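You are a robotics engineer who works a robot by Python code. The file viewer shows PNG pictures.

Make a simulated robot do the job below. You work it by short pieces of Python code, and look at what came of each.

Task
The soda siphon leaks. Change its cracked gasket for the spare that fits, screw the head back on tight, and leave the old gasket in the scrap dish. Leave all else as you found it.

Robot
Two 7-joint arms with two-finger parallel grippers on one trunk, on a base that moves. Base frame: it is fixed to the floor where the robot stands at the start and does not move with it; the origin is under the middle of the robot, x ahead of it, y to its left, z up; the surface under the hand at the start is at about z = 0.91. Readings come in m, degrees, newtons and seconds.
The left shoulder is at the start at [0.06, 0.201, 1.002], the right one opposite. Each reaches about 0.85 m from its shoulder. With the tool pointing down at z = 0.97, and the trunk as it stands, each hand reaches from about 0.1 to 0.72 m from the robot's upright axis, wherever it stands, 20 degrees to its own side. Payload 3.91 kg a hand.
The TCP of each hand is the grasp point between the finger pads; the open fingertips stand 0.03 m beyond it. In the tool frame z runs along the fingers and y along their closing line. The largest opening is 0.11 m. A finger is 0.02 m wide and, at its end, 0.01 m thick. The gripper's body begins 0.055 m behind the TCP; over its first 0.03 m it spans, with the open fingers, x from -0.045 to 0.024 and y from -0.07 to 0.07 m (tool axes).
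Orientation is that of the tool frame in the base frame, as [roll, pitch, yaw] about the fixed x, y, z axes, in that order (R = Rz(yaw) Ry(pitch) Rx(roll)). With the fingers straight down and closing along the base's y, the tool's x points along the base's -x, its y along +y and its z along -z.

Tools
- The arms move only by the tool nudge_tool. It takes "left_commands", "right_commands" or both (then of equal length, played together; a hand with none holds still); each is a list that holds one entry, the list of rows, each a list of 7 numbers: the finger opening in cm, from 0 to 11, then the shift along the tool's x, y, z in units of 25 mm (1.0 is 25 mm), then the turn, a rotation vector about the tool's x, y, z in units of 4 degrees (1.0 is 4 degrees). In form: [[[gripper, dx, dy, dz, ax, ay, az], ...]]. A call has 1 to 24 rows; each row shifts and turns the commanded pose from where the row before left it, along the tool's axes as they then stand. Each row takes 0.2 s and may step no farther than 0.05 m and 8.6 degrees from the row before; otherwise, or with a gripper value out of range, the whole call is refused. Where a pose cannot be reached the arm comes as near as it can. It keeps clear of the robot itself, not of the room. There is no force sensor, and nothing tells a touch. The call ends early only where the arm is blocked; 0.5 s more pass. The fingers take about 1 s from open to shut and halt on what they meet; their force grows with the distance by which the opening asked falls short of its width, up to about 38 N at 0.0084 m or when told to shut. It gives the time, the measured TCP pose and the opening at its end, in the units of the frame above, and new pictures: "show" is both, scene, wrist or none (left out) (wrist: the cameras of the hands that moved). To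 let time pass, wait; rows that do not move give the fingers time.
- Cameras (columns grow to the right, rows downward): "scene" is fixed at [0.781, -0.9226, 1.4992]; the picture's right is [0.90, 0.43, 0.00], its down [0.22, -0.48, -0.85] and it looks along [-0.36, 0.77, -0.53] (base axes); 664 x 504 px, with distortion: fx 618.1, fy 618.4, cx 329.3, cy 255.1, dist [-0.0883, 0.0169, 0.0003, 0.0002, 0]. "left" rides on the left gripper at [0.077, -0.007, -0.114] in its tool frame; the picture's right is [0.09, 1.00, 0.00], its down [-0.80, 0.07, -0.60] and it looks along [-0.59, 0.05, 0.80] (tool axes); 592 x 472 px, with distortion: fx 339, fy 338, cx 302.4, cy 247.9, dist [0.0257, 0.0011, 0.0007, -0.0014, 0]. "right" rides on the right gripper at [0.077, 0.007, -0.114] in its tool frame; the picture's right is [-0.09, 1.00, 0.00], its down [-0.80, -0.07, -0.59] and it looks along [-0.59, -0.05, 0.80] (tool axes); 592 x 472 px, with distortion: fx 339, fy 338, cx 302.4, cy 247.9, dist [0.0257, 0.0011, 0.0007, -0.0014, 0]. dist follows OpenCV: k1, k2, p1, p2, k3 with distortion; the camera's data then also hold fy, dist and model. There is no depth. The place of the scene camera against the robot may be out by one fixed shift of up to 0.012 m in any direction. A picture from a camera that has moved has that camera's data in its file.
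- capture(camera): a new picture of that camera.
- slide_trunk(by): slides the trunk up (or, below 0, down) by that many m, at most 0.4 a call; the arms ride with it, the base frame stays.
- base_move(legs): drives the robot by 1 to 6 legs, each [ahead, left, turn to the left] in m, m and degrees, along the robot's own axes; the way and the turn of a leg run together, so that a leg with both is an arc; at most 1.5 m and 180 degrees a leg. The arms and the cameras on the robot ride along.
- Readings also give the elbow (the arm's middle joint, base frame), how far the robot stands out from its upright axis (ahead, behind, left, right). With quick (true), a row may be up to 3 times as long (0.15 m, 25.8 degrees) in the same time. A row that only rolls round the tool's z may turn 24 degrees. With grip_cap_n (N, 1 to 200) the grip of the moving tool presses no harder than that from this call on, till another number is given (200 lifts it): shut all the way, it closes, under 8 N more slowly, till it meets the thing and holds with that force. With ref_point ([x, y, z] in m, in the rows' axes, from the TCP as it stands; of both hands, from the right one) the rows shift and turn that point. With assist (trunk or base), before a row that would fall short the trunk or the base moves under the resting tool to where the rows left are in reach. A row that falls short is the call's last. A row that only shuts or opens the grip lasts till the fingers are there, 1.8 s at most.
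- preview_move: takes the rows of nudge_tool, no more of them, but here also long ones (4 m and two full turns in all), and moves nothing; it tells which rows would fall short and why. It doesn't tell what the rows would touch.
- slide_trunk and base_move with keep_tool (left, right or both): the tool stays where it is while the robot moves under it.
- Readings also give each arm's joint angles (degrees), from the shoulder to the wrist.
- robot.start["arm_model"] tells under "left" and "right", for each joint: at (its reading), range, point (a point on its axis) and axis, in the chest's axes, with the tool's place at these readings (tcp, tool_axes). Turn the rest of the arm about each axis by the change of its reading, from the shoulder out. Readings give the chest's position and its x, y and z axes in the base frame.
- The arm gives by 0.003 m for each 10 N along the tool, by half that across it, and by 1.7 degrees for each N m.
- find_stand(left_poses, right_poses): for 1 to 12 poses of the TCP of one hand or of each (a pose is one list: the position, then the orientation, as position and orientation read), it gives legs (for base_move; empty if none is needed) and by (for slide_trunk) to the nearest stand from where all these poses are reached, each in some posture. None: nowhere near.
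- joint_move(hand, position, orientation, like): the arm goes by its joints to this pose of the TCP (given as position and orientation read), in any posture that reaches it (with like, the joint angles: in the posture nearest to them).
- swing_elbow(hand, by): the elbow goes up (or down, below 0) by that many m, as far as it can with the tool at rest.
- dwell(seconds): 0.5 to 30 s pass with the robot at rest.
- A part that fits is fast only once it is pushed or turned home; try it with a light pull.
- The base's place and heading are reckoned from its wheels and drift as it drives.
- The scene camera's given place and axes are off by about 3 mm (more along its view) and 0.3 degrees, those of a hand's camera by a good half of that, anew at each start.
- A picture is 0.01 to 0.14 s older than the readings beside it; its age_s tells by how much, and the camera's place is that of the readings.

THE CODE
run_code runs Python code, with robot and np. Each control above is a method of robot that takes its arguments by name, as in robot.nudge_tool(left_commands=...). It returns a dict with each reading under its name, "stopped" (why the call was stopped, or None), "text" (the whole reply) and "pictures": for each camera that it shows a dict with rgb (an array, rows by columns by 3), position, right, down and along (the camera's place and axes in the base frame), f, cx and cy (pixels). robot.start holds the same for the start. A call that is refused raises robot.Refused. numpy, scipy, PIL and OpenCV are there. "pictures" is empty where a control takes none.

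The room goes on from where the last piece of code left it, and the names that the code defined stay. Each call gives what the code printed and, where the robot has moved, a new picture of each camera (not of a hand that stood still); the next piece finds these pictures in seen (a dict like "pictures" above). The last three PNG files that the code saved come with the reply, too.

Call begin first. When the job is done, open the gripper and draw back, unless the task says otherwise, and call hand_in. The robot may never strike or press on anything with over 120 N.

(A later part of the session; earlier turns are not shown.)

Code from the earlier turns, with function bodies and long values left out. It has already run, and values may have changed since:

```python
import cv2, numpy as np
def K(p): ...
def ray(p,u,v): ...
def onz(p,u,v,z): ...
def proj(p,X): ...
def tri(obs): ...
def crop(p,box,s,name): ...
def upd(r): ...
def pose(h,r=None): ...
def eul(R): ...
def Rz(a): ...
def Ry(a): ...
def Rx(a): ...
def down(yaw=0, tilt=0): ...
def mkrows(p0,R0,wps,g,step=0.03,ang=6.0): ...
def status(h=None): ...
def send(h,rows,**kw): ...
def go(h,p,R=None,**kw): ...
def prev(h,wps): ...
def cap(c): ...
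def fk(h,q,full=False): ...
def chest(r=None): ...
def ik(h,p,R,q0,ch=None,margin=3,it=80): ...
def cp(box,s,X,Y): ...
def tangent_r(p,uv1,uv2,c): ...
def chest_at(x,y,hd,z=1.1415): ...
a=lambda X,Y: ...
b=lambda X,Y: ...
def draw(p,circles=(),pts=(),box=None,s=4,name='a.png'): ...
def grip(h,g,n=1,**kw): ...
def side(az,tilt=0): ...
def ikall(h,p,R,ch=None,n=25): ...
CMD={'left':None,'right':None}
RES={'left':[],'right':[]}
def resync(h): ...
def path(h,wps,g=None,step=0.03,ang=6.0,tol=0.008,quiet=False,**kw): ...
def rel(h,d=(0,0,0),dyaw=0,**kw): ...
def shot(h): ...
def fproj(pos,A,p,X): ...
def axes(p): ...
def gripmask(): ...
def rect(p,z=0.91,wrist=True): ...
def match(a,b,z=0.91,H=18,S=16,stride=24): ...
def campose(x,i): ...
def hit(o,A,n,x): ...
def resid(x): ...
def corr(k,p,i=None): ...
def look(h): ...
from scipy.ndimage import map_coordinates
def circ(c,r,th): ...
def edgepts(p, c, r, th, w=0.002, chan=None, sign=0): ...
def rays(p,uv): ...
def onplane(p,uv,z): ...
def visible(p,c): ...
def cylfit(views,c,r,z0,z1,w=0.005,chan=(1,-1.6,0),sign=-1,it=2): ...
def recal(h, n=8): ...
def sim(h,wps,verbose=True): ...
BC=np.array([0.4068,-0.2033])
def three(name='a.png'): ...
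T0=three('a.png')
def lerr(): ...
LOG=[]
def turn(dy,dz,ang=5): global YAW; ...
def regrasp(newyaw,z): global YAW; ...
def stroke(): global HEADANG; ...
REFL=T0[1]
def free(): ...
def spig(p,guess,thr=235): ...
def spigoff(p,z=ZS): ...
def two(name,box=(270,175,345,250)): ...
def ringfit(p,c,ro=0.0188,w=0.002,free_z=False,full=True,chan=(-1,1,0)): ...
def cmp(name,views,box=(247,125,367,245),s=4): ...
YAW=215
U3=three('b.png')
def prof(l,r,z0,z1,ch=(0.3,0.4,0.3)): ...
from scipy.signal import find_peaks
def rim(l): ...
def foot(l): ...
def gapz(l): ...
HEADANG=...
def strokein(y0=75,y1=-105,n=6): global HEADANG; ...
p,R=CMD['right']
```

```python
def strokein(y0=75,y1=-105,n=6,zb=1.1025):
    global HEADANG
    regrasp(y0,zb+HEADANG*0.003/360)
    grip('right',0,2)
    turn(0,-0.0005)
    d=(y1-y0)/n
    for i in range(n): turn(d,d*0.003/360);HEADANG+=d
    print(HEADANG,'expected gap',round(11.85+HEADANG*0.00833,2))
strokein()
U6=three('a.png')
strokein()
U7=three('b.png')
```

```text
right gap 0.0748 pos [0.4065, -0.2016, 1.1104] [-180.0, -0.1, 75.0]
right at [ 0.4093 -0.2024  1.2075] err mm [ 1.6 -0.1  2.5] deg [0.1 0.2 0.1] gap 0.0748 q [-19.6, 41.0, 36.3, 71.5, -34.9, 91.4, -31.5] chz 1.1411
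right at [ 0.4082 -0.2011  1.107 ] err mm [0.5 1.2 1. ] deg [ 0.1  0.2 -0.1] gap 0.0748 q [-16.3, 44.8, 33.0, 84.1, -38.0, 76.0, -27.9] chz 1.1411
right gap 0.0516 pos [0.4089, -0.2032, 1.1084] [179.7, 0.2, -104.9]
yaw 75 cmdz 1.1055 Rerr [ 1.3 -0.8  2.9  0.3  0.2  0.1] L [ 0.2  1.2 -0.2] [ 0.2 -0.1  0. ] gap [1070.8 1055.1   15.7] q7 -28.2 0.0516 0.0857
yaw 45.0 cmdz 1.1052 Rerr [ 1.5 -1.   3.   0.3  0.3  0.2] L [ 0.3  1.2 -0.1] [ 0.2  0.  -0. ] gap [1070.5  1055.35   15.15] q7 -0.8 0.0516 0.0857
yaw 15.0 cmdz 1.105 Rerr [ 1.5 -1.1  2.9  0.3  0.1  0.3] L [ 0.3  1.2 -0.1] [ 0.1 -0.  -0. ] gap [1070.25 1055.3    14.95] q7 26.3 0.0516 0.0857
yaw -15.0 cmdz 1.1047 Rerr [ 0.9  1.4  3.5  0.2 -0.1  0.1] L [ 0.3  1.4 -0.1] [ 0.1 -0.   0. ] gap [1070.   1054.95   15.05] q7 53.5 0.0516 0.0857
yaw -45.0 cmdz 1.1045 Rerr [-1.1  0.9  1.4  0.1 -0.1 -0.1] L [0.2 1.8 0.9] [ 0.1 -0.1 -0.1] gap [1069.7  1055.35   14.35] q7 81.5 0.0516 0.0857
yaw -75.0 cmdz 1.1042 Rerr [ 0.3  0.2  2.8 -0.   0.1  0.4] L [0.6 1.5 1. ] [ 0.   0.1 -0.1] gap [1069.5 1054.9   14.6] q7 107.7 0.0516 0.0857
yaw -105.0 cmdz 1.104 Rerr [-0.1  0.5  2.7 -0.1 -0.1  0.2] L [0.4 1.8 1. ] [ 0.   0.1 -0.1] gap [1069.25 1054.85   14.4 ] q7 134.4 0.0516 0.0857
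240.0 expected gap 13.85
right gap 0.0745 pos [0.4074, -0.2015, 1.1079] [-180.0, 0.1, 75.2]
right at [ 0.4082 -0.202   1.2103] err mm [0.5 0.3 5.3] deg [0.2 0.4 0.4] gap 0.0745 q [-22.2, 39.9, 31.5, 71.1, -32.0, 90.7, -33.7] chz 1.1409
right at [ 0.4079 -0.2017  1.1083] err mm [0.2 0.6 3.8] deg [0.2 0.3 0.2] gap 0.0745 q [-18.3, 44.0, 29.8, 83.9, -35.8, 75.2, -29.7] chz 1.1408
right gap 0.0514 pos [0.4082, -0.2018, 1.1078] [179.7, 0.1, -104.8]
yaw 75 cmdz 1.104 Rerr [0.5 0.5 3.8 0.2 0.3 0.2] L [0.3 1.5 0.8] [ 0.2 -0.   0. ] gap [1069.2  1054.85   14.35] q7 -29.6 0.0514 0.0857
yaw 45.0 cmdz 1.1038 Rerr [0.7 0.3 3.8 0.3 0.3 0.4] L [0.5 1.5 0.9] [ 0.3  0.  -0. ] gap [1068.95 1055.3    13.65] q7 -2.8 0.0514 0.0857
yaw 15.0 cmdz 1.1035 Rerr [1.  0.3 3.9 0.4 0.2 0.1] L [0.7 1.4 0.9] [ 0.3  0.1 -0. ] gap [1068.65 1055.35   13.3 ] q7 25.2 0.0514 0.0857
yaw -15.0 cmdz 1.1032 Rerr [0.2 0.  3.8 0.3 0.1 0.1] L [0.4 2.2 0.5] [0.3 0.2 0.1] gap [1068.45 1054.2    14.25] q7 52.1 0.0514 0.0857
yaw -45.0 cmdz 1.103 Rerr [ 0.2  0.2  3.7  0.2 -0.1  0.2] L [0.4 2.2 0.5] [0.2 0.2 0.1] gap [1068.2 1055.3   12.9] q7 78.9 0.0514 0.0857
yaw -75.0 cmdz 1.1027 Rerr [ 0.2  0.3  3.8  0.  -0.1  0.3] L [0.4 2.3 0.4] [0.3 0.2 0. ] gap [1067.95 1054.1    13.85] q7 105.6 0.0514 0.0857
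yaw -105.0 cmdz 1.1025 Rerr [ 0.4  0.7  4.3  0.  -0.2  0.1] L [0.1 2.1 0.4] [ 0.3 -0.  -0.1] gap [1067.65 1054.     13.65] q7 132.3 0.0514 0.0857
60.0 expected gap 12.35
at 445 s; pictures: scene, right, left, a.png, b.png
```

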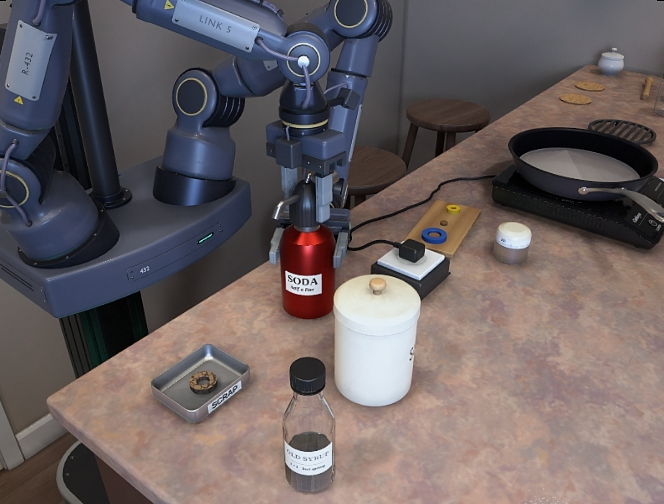

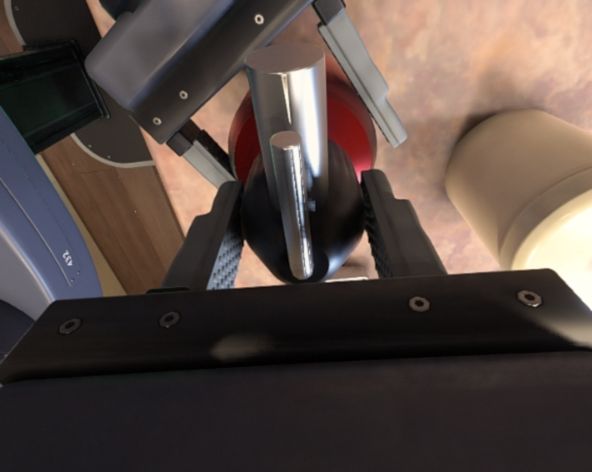

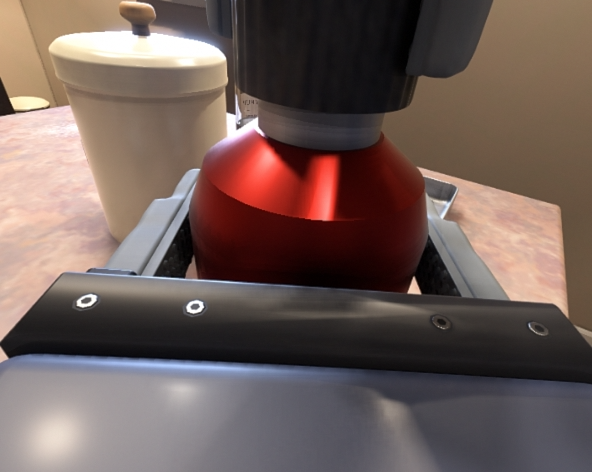

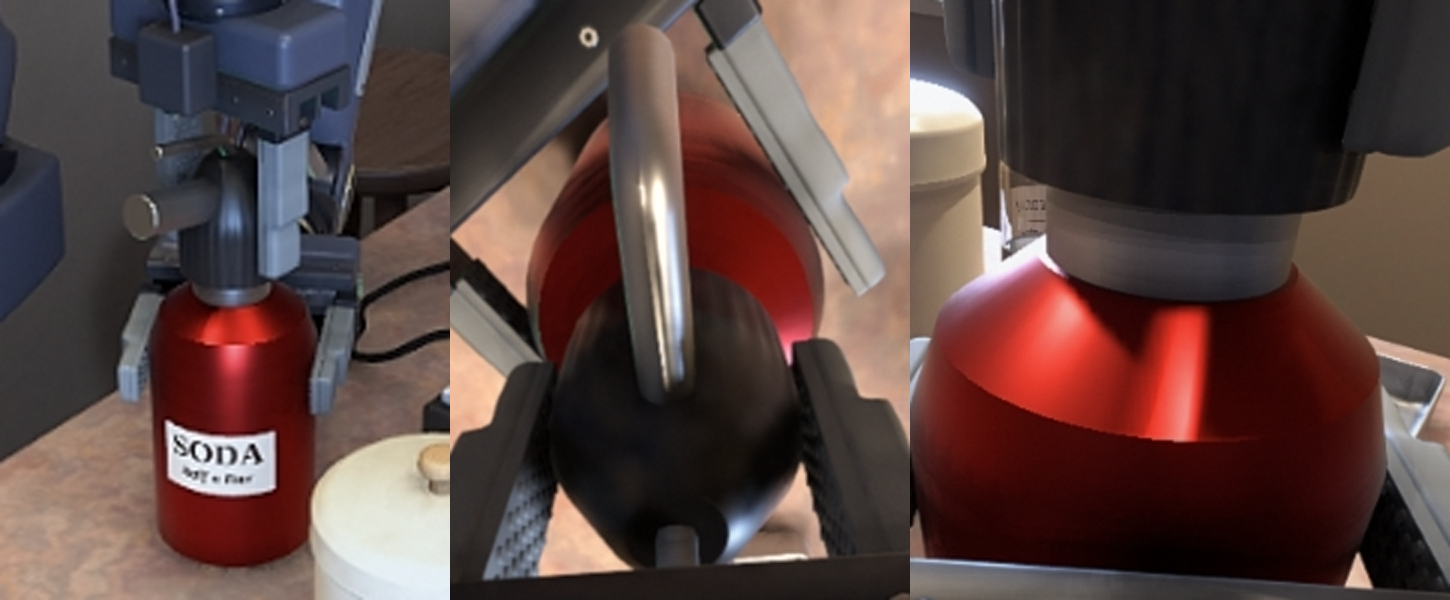

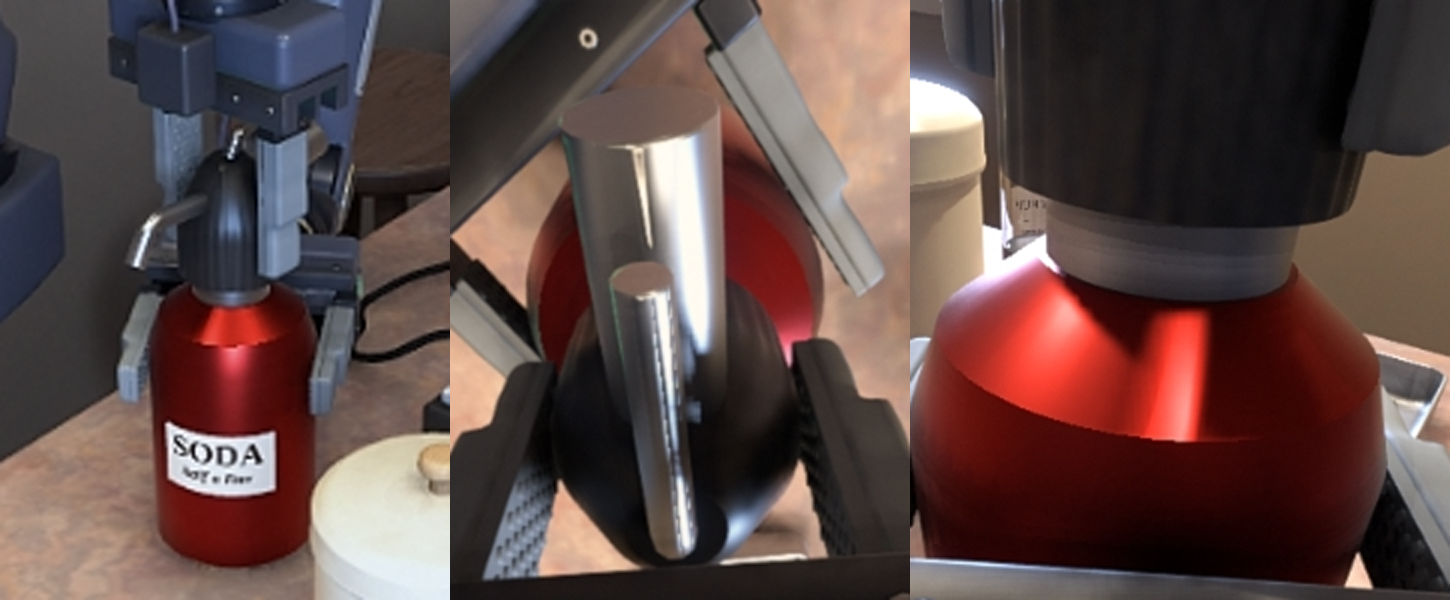

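```python
regrasp(75,1.0995)
grip('right',0,2)
F0=three('a.png')
def shiftof(a,b,box,S=12):
    A=cv2.cvtColor(a['rgb'],cv2.COLOR_RGB2GRAY).astype(np.float32);B=cv2.cvtColor(b['rgb'],cv2.COLOR_RGB2GRAY).astype(np.float32)
    c=cv2.matchTemplate(B[box[1]-2:box[3]+2,box[0]-S:box[2]+S],A[box[1]:box[3],box[0]:box[2]],cv2.TM_CCOEFF_NORMED)
    v,u=np.unravel_index(c.argmax(),c.shape);du=0.5*(c[v,u-1]-c[v,u+1])/(c[v,u-1]-2*c[v,u]+c[v,u+1]) if 0<u<2*S else 0
    return round(float(u-S+du),2),round(float(c.max()),2)
FS=[]
def tstep(d):
    global HEADANG
    turn(d,d*0.003/360,ang=3);HEADANG+=d;s=look('scene');r=look('right');FS.append((HEADANG,s,r))
    print('     ang',HEADANG,'label',shiftof(F0[0],s,(286,272,320,294)),'spout',shiftof(F0[2],r,(262,20,312,110),25))
for d in (-15,-15,-10,-10,-10): tstep(d)
F1=three('b.png')
```

```text
right gap 0.0749 pos [0.4083, -0.2029, 1.1078] [179.9, 0.0, 75.0]
right at [ 0.4085 -0.2008  1.2113] err mm [0.8 1.5 6.3] deg [0.2 0.  0. ] gap 0.0749 q [-24.5, 39.0, 27.7, 71.2, -29.9, 89.8, -34.6] chz 1.1419
right at [ 0.4098 -0.2019  1.104 ] err mm [2.1 0.4 4.5] deg [0.1 0.2 0. ] gap 0.0749 q [-21.1, 43.2, 24.8, 84.3, -33.0, 73.2, -31.6] chz 1.1419
right gap 0.0515 pos [0.4083, -0.2017, 1.1049] [179.8, 0.1, -104.7]
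yaw 60 cmdz 1.0994 Rerr [0.3 0.7 5.3 0.1 0.3 0.5] L [0.2 2.5 0.3] [0.1 0.  0.1] gap [1067.5 1053.9   13.6] q7 -18.3 0.0515 0.0857
     ang 45.0 label (-0.03, 0.99) spout (-0.89, 0.92)
yaw 45 cmdz 1.0992 Rerr [0.3 0.9 5.3 0.2 0.2 0.4] L [0.3 2.5 0.4] [0.2 0.1 0.1] gap [1067.4  1055.35   12.05] q7 -4.3 0.0515 0.0857
     ang 30.0 label (0.04, 1.0) spout (-1.78, 0.82)
yaw 35 cmdz 1.0992 Rerr [ 0.2  1.   5.4  0.2  0.3 -0. ] L [0.3 2.5 0.4] [ 0.1  0.  -0. ] gap [1067.3  1055.35   11.95] q7 5.0 0.0515 0.0857
     ang 20.0 label (0.08, 1.0) spout (-2.41, 0.76)
yaw 25 cmdz 1.0991 Rerr [0.5 1.1 5.4 0.2 0.3 0.4] L [0.5 2.5 0.4] [ 0.2  0.2 -0. ] gap [1067.25 1055.3    11.95] q7 13.6 0.0515 0.0857
     ang 10.0 label (0.17, 0.98) spout (-1.23, 0.7)
yaw 15 cmdz 1.099 Rerr [0.4 0.9 5.4 0.3 0.3 0.3] L [0.4 2.3 0.4] [0.4 0.2 0.1] gap [1067.15 1055.4    11.75] q7 22.5 0.0515 0.0857
     ang 0.0 label (0.09, 1.0) spout (-0.57, 0.68)
at 462 s; pictures: scene, right, left, a.png, b.png
```

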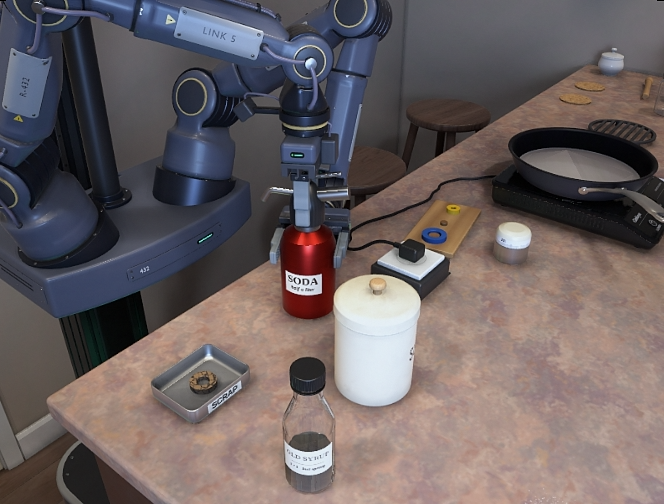

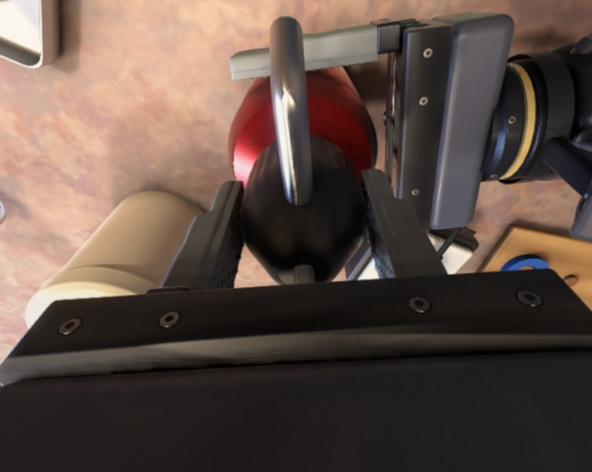

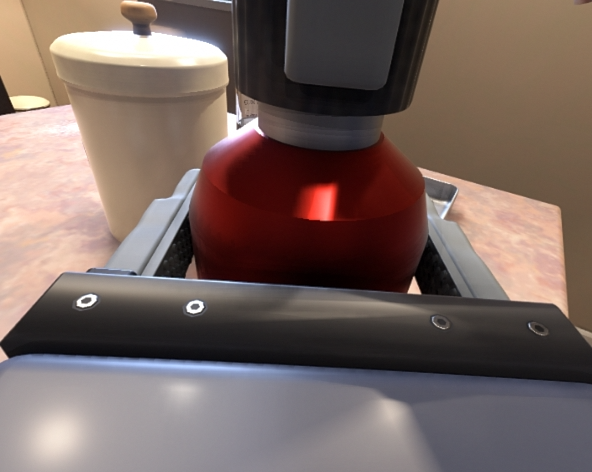

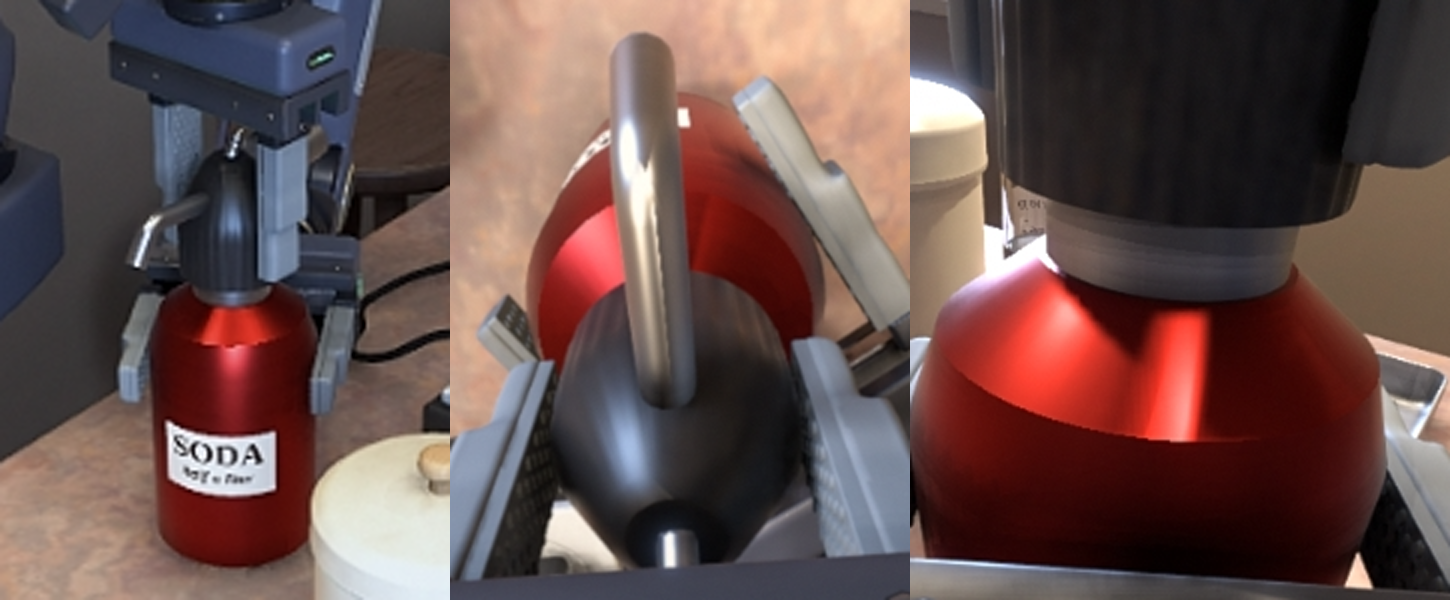

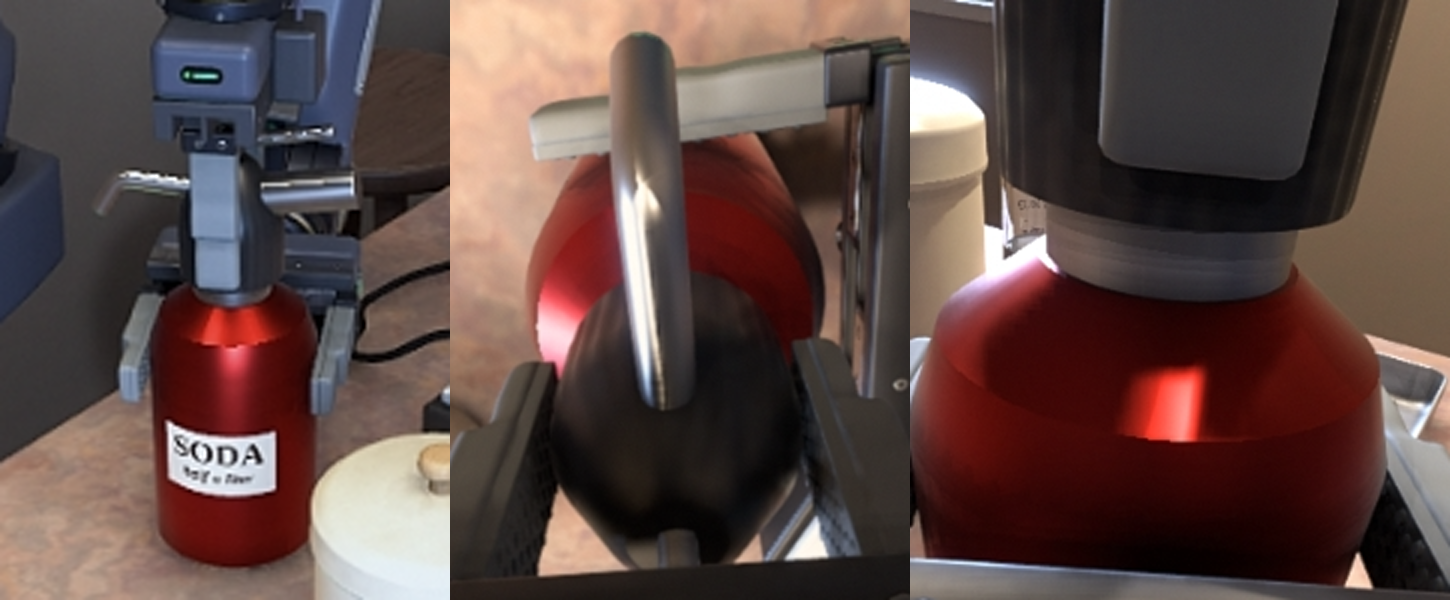

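```python
for i in range(12):
    tstep(-6)
    if lerr()[1][2]<-0.9 or RES['right'][-1][5]>1.4 or abs(shiftof(F0[0],FS[-1][1],(286,272,320,294))[0])>1.5: print('resists');break
F2=three('a.png')
```

```text
yaw 9 cmdz 1.0989 Rerr [-0.2  1.7  6.3  0.3  0.1  0.4] L [0.4 2.5 0.4] [ 0.  0. -0.] gap [1067.1  1055.35   11.75] q7 28.0 0.0515 0.0857
     ang -6.0 label (0.11, 0.99) spout (-0.18, 0.68)
yaw 3 cmdz 1.0989 Rerr [-0.1  1.7  6.2  0.2  0.   0.2] L [0.4 2.5 0.4] [0.2 0.1 0.2] gap [1067.05 1053.85   13.2 ] q7 33.6 0.0515 0.0857
     ang -12.0 label (0.1, 0.99) spout (0.2, 0.66)
yaw -3 cmdz 1.0988 Rerr [-0.3  2.   6.3  0.3  0.2  0.3] L [0.3 2.6 0.4] [ 0.  0. -0.] gap [1067.   1053.75   13.25] q7 38.9 0.0515 0.0857
     ang -18.0 label (0.12, 0.99) spout (0.56, 0.65)
yaw -9 cmdz 1.0988 Rerr [-0.5  1.8  6.2  0.3 -0.   0.6] L [0.2 2.5 0.3] [ 0.2  0.  -0. ] gap [1066.95 1053.7    13.25] q7 44.1 0.0515 0.0857
     ang -24.0 label (0.01, 1.0) spout (1.1, 0.66)
yaw -15 cmdz 1.0987 Rerr [-0.5  1.7  6.2  0.2 -0.1  0.6] L [0.3 2.4 0.3] [0.3 0.  0.1] gap [1066.9 1053.7   13.2] q7 49.4 0.0515 0.0857
     ang -30.0 label (0.05, 1.0) spout (1.01, 0.64)
yaw -21 cmdz 1.0987 Rerr [-0.1  1.8  6.3  0.3 -0.   0.5] L [0.5 2.3 0.4] [0.3 0.1 0.1] gap [1066.85 1053.7    13.15] q7 54.7 0.0515 0.0857
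     ang -36.0 label (0.09, 1.0) spout (0.93, 0.6)
yaw -27 cmdz 1.0986 Rerr [ 0.3  1.7  6.4  0.3 -0.   0.4] L [0.6 2.2 0.5] [ 0.3  0.2 -0. ] gap [1066.8 1053.7   13.1] q7 60.1 0.0515 0.0857
     ang -42.0 label (0.12, 0.98) spout (1.39, 0.58)
yaw -33 cmdz 1.0986 Rerr [0.2 2.1 6.3 0.3 0.1 0.2] L [0.6 2.4 0.4] [0.2 0.2 0.1] gap [1066.7 1053.7   13. ] q7 65.7 0.0515 0.0857
     ang -48.0 label (0.13, 0.98) spout (1.46, 0.54)
yaw -39 cmdz 1.0985 Rerr [ 0.3  2.1  6.3  0.2 -0.   0.4] L [0.6 2.4 0.5] [0.2 0.2 0.1] gap [1066.7 1055.4   11.3] q7 70.9 0.0515 0.0857
     ang -54.0 label (0.14, 0.98) spout (3.7, 0.52)
yaw -45 cmdz 1.0985 Rerr [ 0.3  2.1  6.3  0.2 -0.1  0.3] L [0.6 2.3 0.4] [0.2 0.2 0.1] gap [1066.65 1055.3    11.35] q7 76.3 0.0515 0.0857
     ang -60.0 label (0.14, 0.98) spout (4.37, 0.5)
yaw -51 cmdz 1.0984 Rerr [ 1.3  0.   7.7  0.3 -0.   0.7] L [0.8 2.1 0.5] [ 0.4  0.3 -0.1] gap [1066.65 1055.35   11.3 ] q7 81.9 0.0515 0.0857
     ang -66.0 label (0.13, 0.98) spout (5.07, 0.45)
yaw -57 cmdz 1.0984 Rerr [ 1.   0.1  7.6  0.3 -0.1  0.6] L [0.6 2.1 0.5] [ 0.4  0.2 -0.2] gap [1066.6 1055.3   11.3] q7 87.4 0.0515 0.0857
     ang -72.0 label (0.02, 0.98) spout (5.3, 0.39)
at 470 s; pictures: scene, right, a.png
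```

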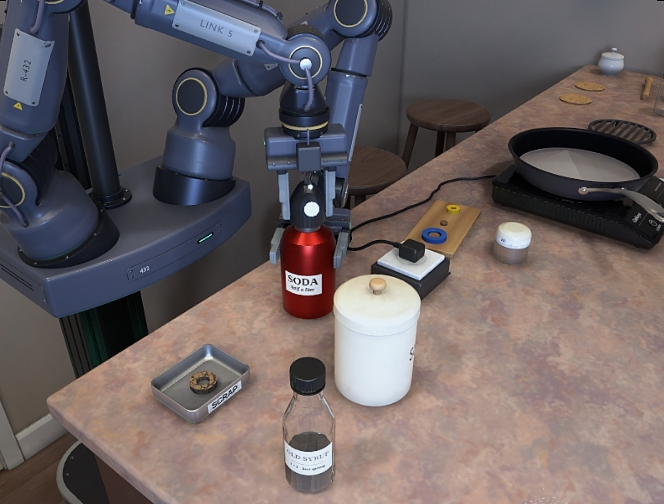

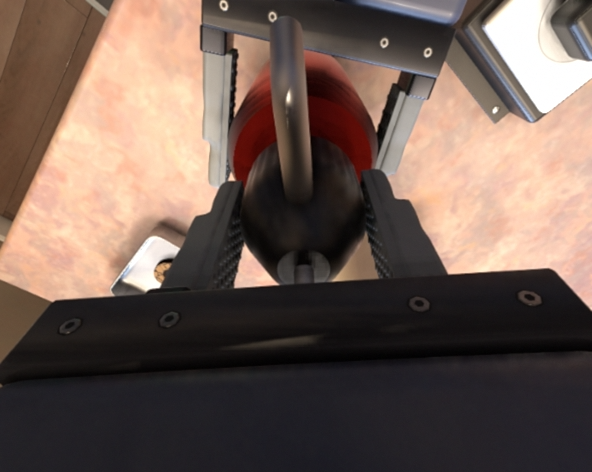

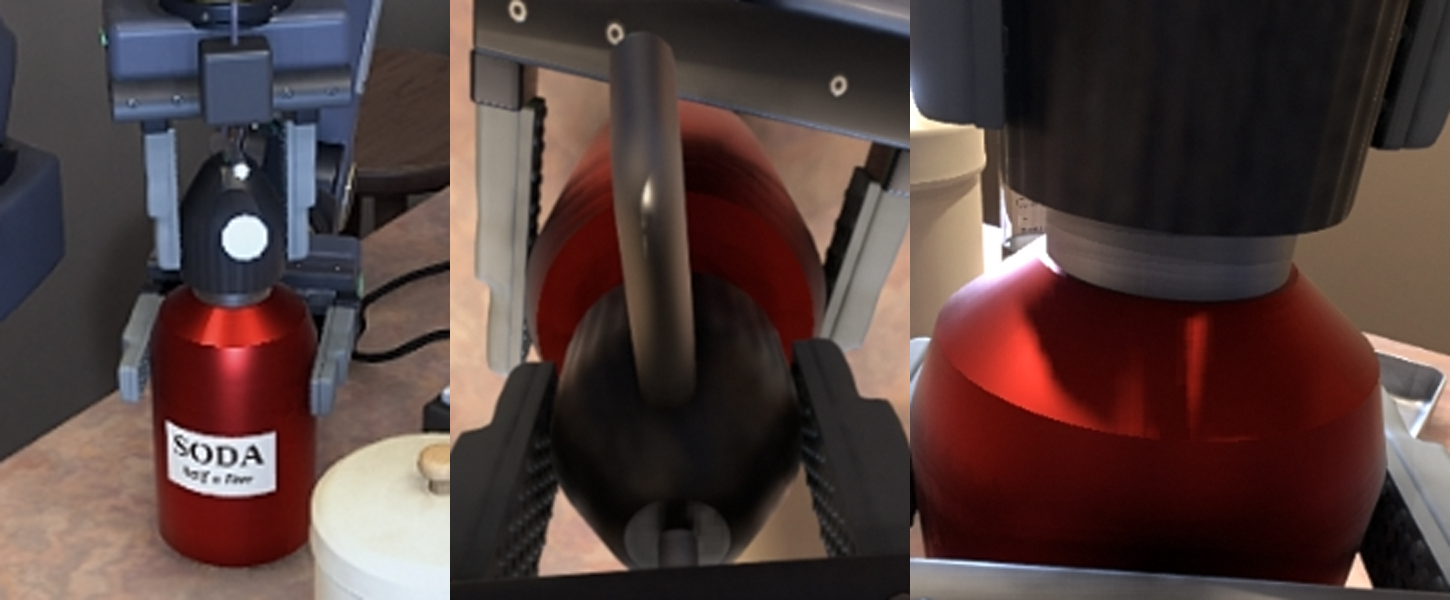

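```python
for i in range(11):
    tstep(-6)
    if lerr()[1][2]<-0.9 or RES['right'][-1][5]>1.4 or abs(shiftof(F0[0],FS[-1][1],(286,272,320,294))[0])>1.5: print('resists');break
F3=three('a.png')
```

```text
yaw -63 cmdz 1.0983 Rerr [ 0.9  0.1  7.6  0.3 -0.1  0.9] L [0.5 2.1 0.5] [ 0.3  0.1 -0.2] gap [1066.6 1053.8   12.8] q7 92.6 0.0515 0.0857
     ang -78.0 label (-0.01, 0.98) spout (15.49, 0.34)
yaw -69 cmdz 1.0983 Rerr [ 1.   0.5  7.5  0.2 -0.1  0.7] L [0.6 2.3 0.4] [ 0.3  0.1 -0.3] gap [1066.5  1053.65   12.85] q7 98.0 0.0515 0.0857
     ang -84.0 label (0.06, 0.99) spout (15.73, 0.34)
yaw -75 cmdz 1.0982 Rerr [ 1.3  0.3  7.7  0.2 -0.1  0.9] L [0.7 2.2 0.5] [ 0.4  0.1 -0.4] gap [1066.5  1053.65   12.85] q7 103.0 0.0515 0.0857
     ang -90.0 label (0.04, 0.99) spout (16.01, 0.3)
yaw -81 cmdz 1.0982 Rerr [ 0.8  0.5  7.6  0.3 -0.4  1. ] L [0.4 2.3 0.4] [ 0.3 -0.1 -0.7] gap [1066.5  1053.65   12.85] q7 108.4 0.0515 0.0857
     ang -96.0 label (-0.02, 0.99) spout (13.22, 0.38)
yaw -87 cmdz 1.0981 Rerr [ 1.1  0.3  7.7  0.1 -0.3  1.4] L [0.6 2.2 0.5] [ 0.4 -0.1 -0.9] gap [1066.45 1053.7    12.75] q7 113.3 0.0515 0.0857
     ang -102.0 label (-0.09, 0.98) spout (12.92, 0.38)
yaw -93 cmdz 1.0981 Rerr [ 1.1  0.3  7.7 -0.1 -0.2  1.6] L [0.5 2.2 0.4] [ 0.3 -0.1 -0.9] gap [1066.45 1053.7    12.75] q7 118.4 0.0514 0.0857
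     ang -108.0 label (-0.12, 0.97) spout (12.39, 0.38)
resists
at 474 s; pictures: scene, right, left, a.png
```

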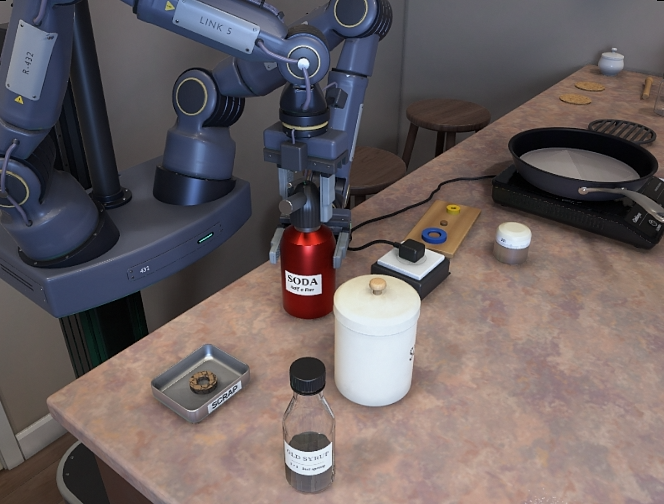

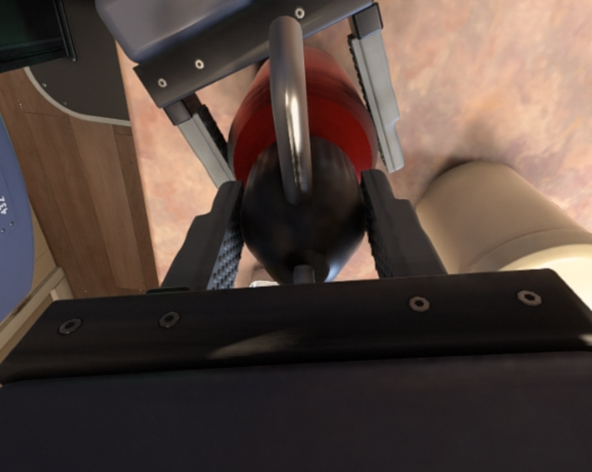

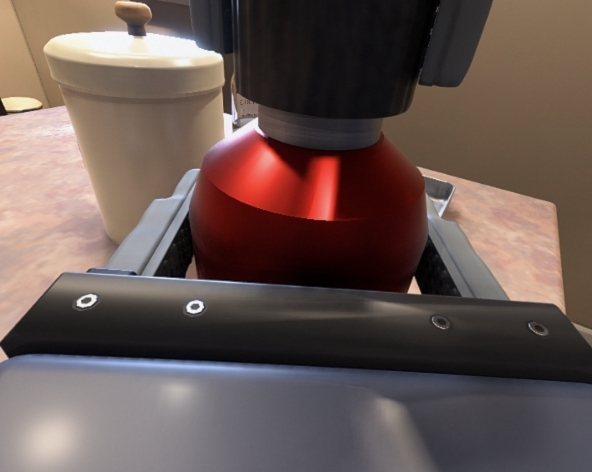

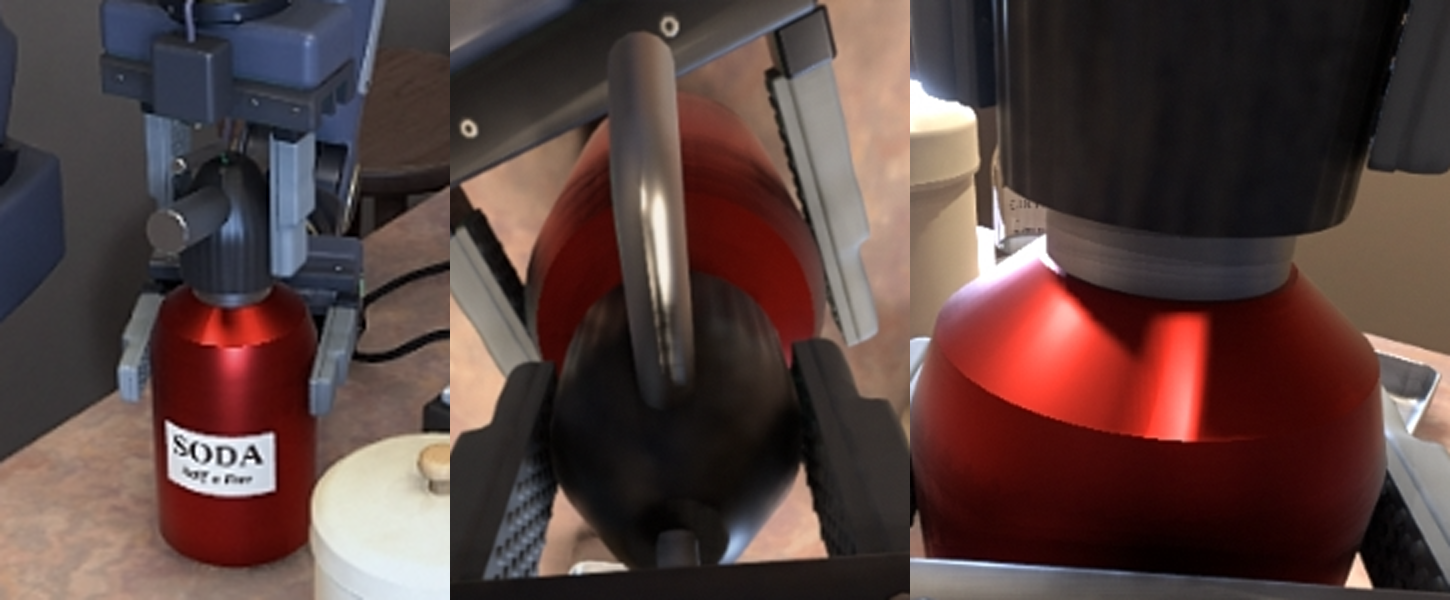

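```python
def spoutu(r):
    g=cv2.GaussianBlur(r['rgb'].astype(np.float32),(0,0),0.7);row=g[70:90,250:330].mean(0);red=row[:,0]-row[:,1];d=np.gradient(red)
    return 250+int(d[:35].argmin()),250+40+int(d[40:70].argmax())
print(spoutu(F0[2]),spoutu(F3[2]))
for i in range(7):
    tstep(-4);print('     spout edges',spoutu(FS[-1][2]))
    if RES['right'][-1][5]>2.8 or abs(shiftof(F0[0],FS[-1][1],(286,272,320,294))[0])>1.5 or abs(np.mean(spoutu(FS[-1][2]))-np.mean(spoutu(F0[2])))>8: print('stop');break
F4=three('a.png')
```

```text
(270, 305) (269, 306)
yaw -97 cmdz 1.0981 Rerr [ 1.2 -0.5  7.6 -0.3  0.   1.1] L [0.6 2.6 0.3] [ 0.   0.  -0.8] gap [1066.45 1053.7    12.75] q7 122.3 0.0514 0.0857
     ang -112.0 label (-0.01, 0.99) spout (0.49, 0.49)
     spout edges (256, 293)
stop
at 475 s; pictures: scene, right, a.png
```

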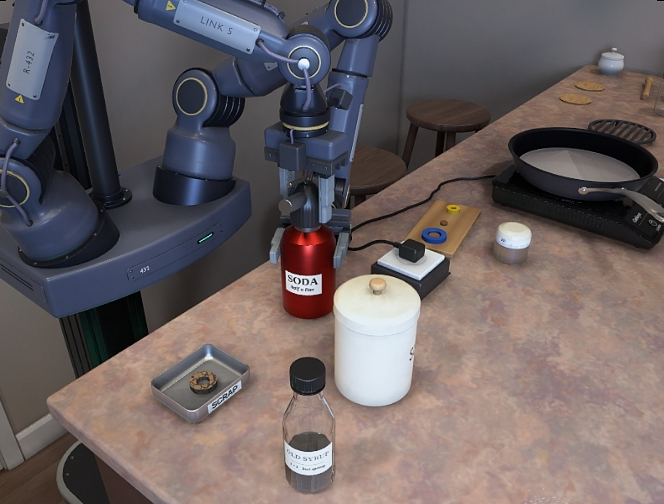

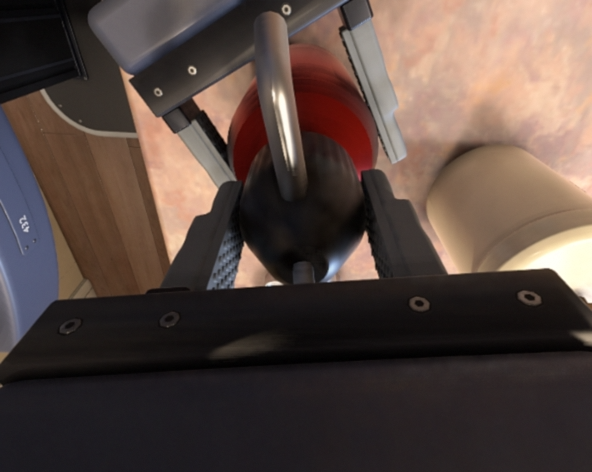

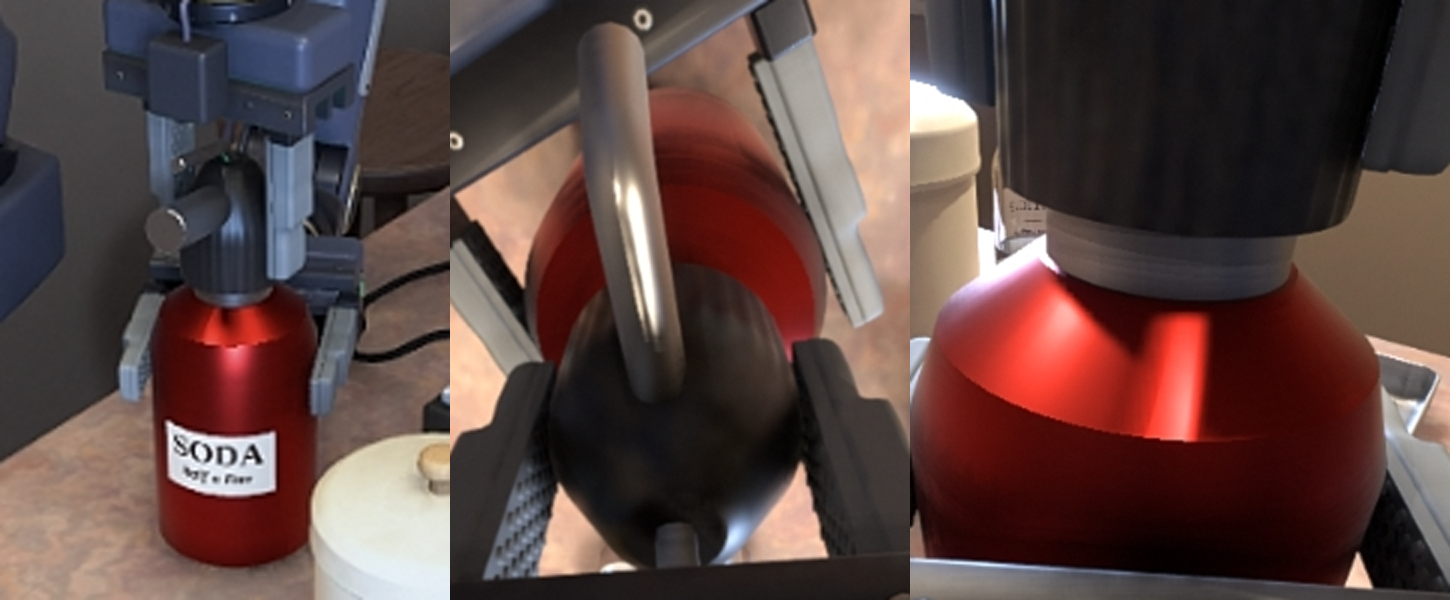

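```python
grip('right',6.5,2)
print(pose('right')[0]-CMD['right'][0],lerr())
rel('right',(0,0,0.0),5.5);YAW+=5.5
G0=three('a.png')
```

```text
right gap 0.0659 pos [0.4095, -0.2014, 1.1066] [-180.0, 0.2, 83.1]
[0.0018 0.0009 0.0085] (array([0.5, 2.6, 0.3]), array([ 0.1, -0.1, -0.3]))
right at [ 0.4076 -0.2014  1.1061] err mm [-0.1  0.9  8. ] deg [-0.1  0.1  0.1] gap 0.0659 q [-44.6, 41.3, -11.5, 84.0, -9.7, 67.4, 118.3] chz 1.1413
time: 476.5
left_position: [0.4083, -0.2017, 1.0143]
left_orientation: [-130.0, -89.9, -122.3]
left_finger_gap: 0.0857
left_joint angles: [12.8, 53.8, 1.0, 124.6, 109.6, 71.5, -9.4]
left_elbow: [0.3599, 0.0995, 1.3079]
right_position: [0.4076, -0.2014, 1.1061]
right_orientation: [-179.9, 0.1, 88.6]
right_finger_gap: 0.0659
right_joint angles: [-44.6, 41.3, -11.5, 84.0, -9.7, 67.4, 118.3]
right_elbow: [0.1521, -0.3325, 1.4328]
right joints allow a turn about the tool's z of: [100.0, -320.0]
trunk travel left (down, up): [-0.585, 0.005]
robot x, y, heading: [-0.0339, -0.1447, -12.7]
stands out: [0.503, 0.287, 0.396, 0.298]
chest position: [-0.0287, -0.1458, 1.1413]
chest axes: [[0.9746, -0.2238, -0.0021], [0.2238, 0.9746, -0.0007], [0.0022, 0.0002, 1.0]]
Traceback (most recent call last):
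  File "code85", line 4, in <module>
    rel('right',(0,0,0.0),5.5);YAW+=5.5
    ~~~^^^^^^^^^^^^^^^^^^^^^^^
  File "code24", line 20, in rel
    p,R=CMD[h];return go(h,p+np.array(d),Rz(dyaw)@R,**kw)
                      ~~^^^^^^^^^^^^^^^^^^^^^^^^^^^^^^^^^
  File "code3", line 51, in go
    def go(h,p,R=None,**kw): return path(h,[(p,R)],**kw)
                                    ~~~~^^^^^^^^^^^^^^^^
  File "code24", line 16, in path
    print(r['text']);CMD[h]=None; raise RuntimeError('fell short')
                                  ^^^^^^^^^^^^^^^^^^^^^^^^^^^^^^^^
RuntimeError: fell short
at 476 s; pictures: scene, right, left
```

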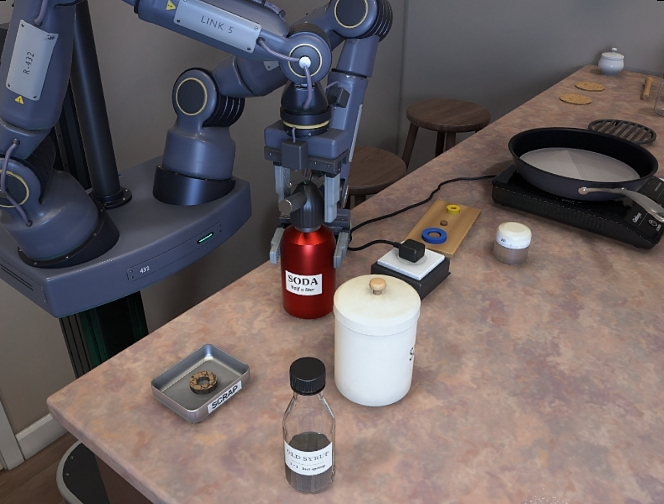

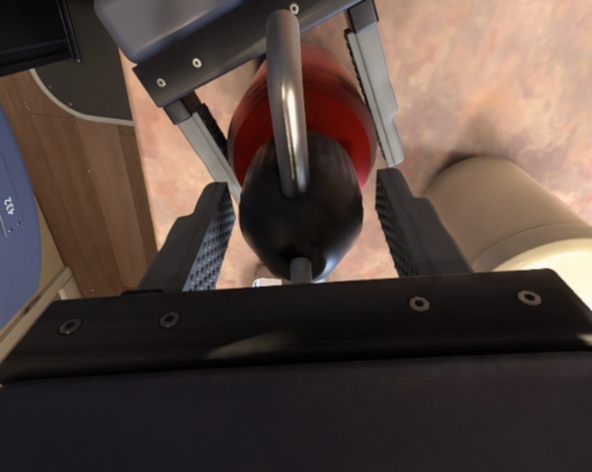

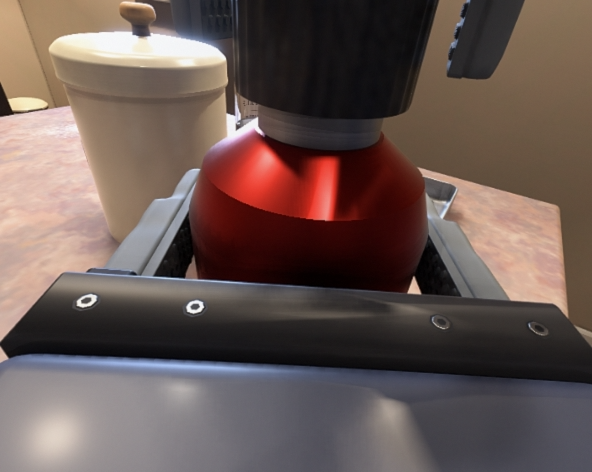

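```python
YAW=-91.5;CMD['right']=(np.array([0.4085,-0.2014,1.1063]),down(YAW));RES['right']=[]
rel('right',(-0.0008,0,-0.0045),step=0.002)
grip('right',0,2,grip_cap_n=200)
G0=three('a.png');print(spoutu(G0[2]))
def cartu(s): return shiftof(G0[0],s,(277,198,297,218),6)
for i in range(7):
    turn(-1.5,0,ang=0.75);s=look('scene');r=look('right');print('    spout',spoutu(r),'cartridge',cartu(s),'label',shiftof(G0[0],s,(286,272,320,294)))
    if abs(np.mean(spoutu(r))-np.mean(spoutu(G0[2])))>9: break
G1=three('b.png')
```

```text
right at [ 0.4072 -0.2021  1.1008] err mm [-0.5 -0.7 -1. ] deg [-0.2  0.   0.1] gap 0.0659 q [-44.6, 41.5, -11.5, 84.8, -9.7, 66.5, 118.4] chz 1.1413
right gap 0.0516 pos [0.4076, -0.2021, 1.101] [179.9, 0.2, 88.6]
(267, 305)
yaw -93.0 cmdz 1.1018 Rerr [-0.4 -1.2 -0.7  0.1 -0.3  0.9] L [0.1 2.4 0.4] [ 0.1 -0.2 -0.6] gap [1066.45 1053.65   12.8 ] q7 119.0 0.0516 0.0857
    spout (267, 305) cartridge (-0.94, 0.95) label (-0.36, 0.92)
yaw -94.5 cmdz 1.1018 Rerr [-0.4 -0.9 -0.8 -0.1 -0.1  1.2] L [0.  2.4 0.4] [ 0.  -0.1 -1.1] gap [1066.4  1053.65   12.75] q7 120.0 0.0516 0.0857
    spout (267, 305) cartridge (-1.14, 0.84) label (-0.61, 0.92)
yaw -96.0 cmdz 1.1018 Rerr [-0.5 -0.9 -0.8 -0.2 -0.1  1.8] L [0.  2.4 0.3] [ 0.1 -0.1 -1.2] gap [1066.4  1053.65   12.75] q7 120.9 0.0516 0.0857
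    spout (267, 304) cartridge (-1.67, 0.76) label (-0.74, 0.95)
yaw -97.5 cmdz 1.1018 Rerr [-0.8 -0.5 -0.8 -0.2 -0.3  1.4] L [0.2 1.6 1.2] [ 0.1 -0.1 -1.1] gap [1066.4  1053.65   12.75] q7 122.7 0.0516 0.0857
    spout (263, 301) cartridge (-2.31, 0.72) label (-0.85, 0.97)
yaw -99.0 cmdz 1.1018 Rerr [-0.7 -0.6 -0.8  0.1 -0.   1.7] L [0.2 1.5 1.1] [ 0.2 -0.2 -1.1] gap [1066.4  1053.65   12.75] q7 123.5 0.0516 0.0857
    spout (261, 299) cartridge (-2.73, 0.72) label (-0.86, 0.98)
yaw -100.5 cmdz 1.1018 Rerr [-0.5 -0.7 -0.9  0.1 -0.1  1.6] L [0.3 1.4 1.1] [ 0.2 -0.1 -1.2] gap [1066.4  1053.65   12.75] q7 124.8 0.0516 0.0857
    spout (260, 296) cartridge (-3.0, 0.7) label (-0.87, 0.98)
yaw -102.0 cmdz 1.1018 Rerr [-0.5 -0.5 -0.9  0.1 -0.2  1.5] L [0.3 1.4 1.1] [ 0.3 -0.1 -1.1] gap [1066.35 1053.65   12.7 ] q7 126.3 0.0516 0.0857
    spout (256, 293) cartridge (-4.12, 0.67) label (-0.87, 0.97)
at 483 s; pictures: scene, right, left, a.png, b.png
```

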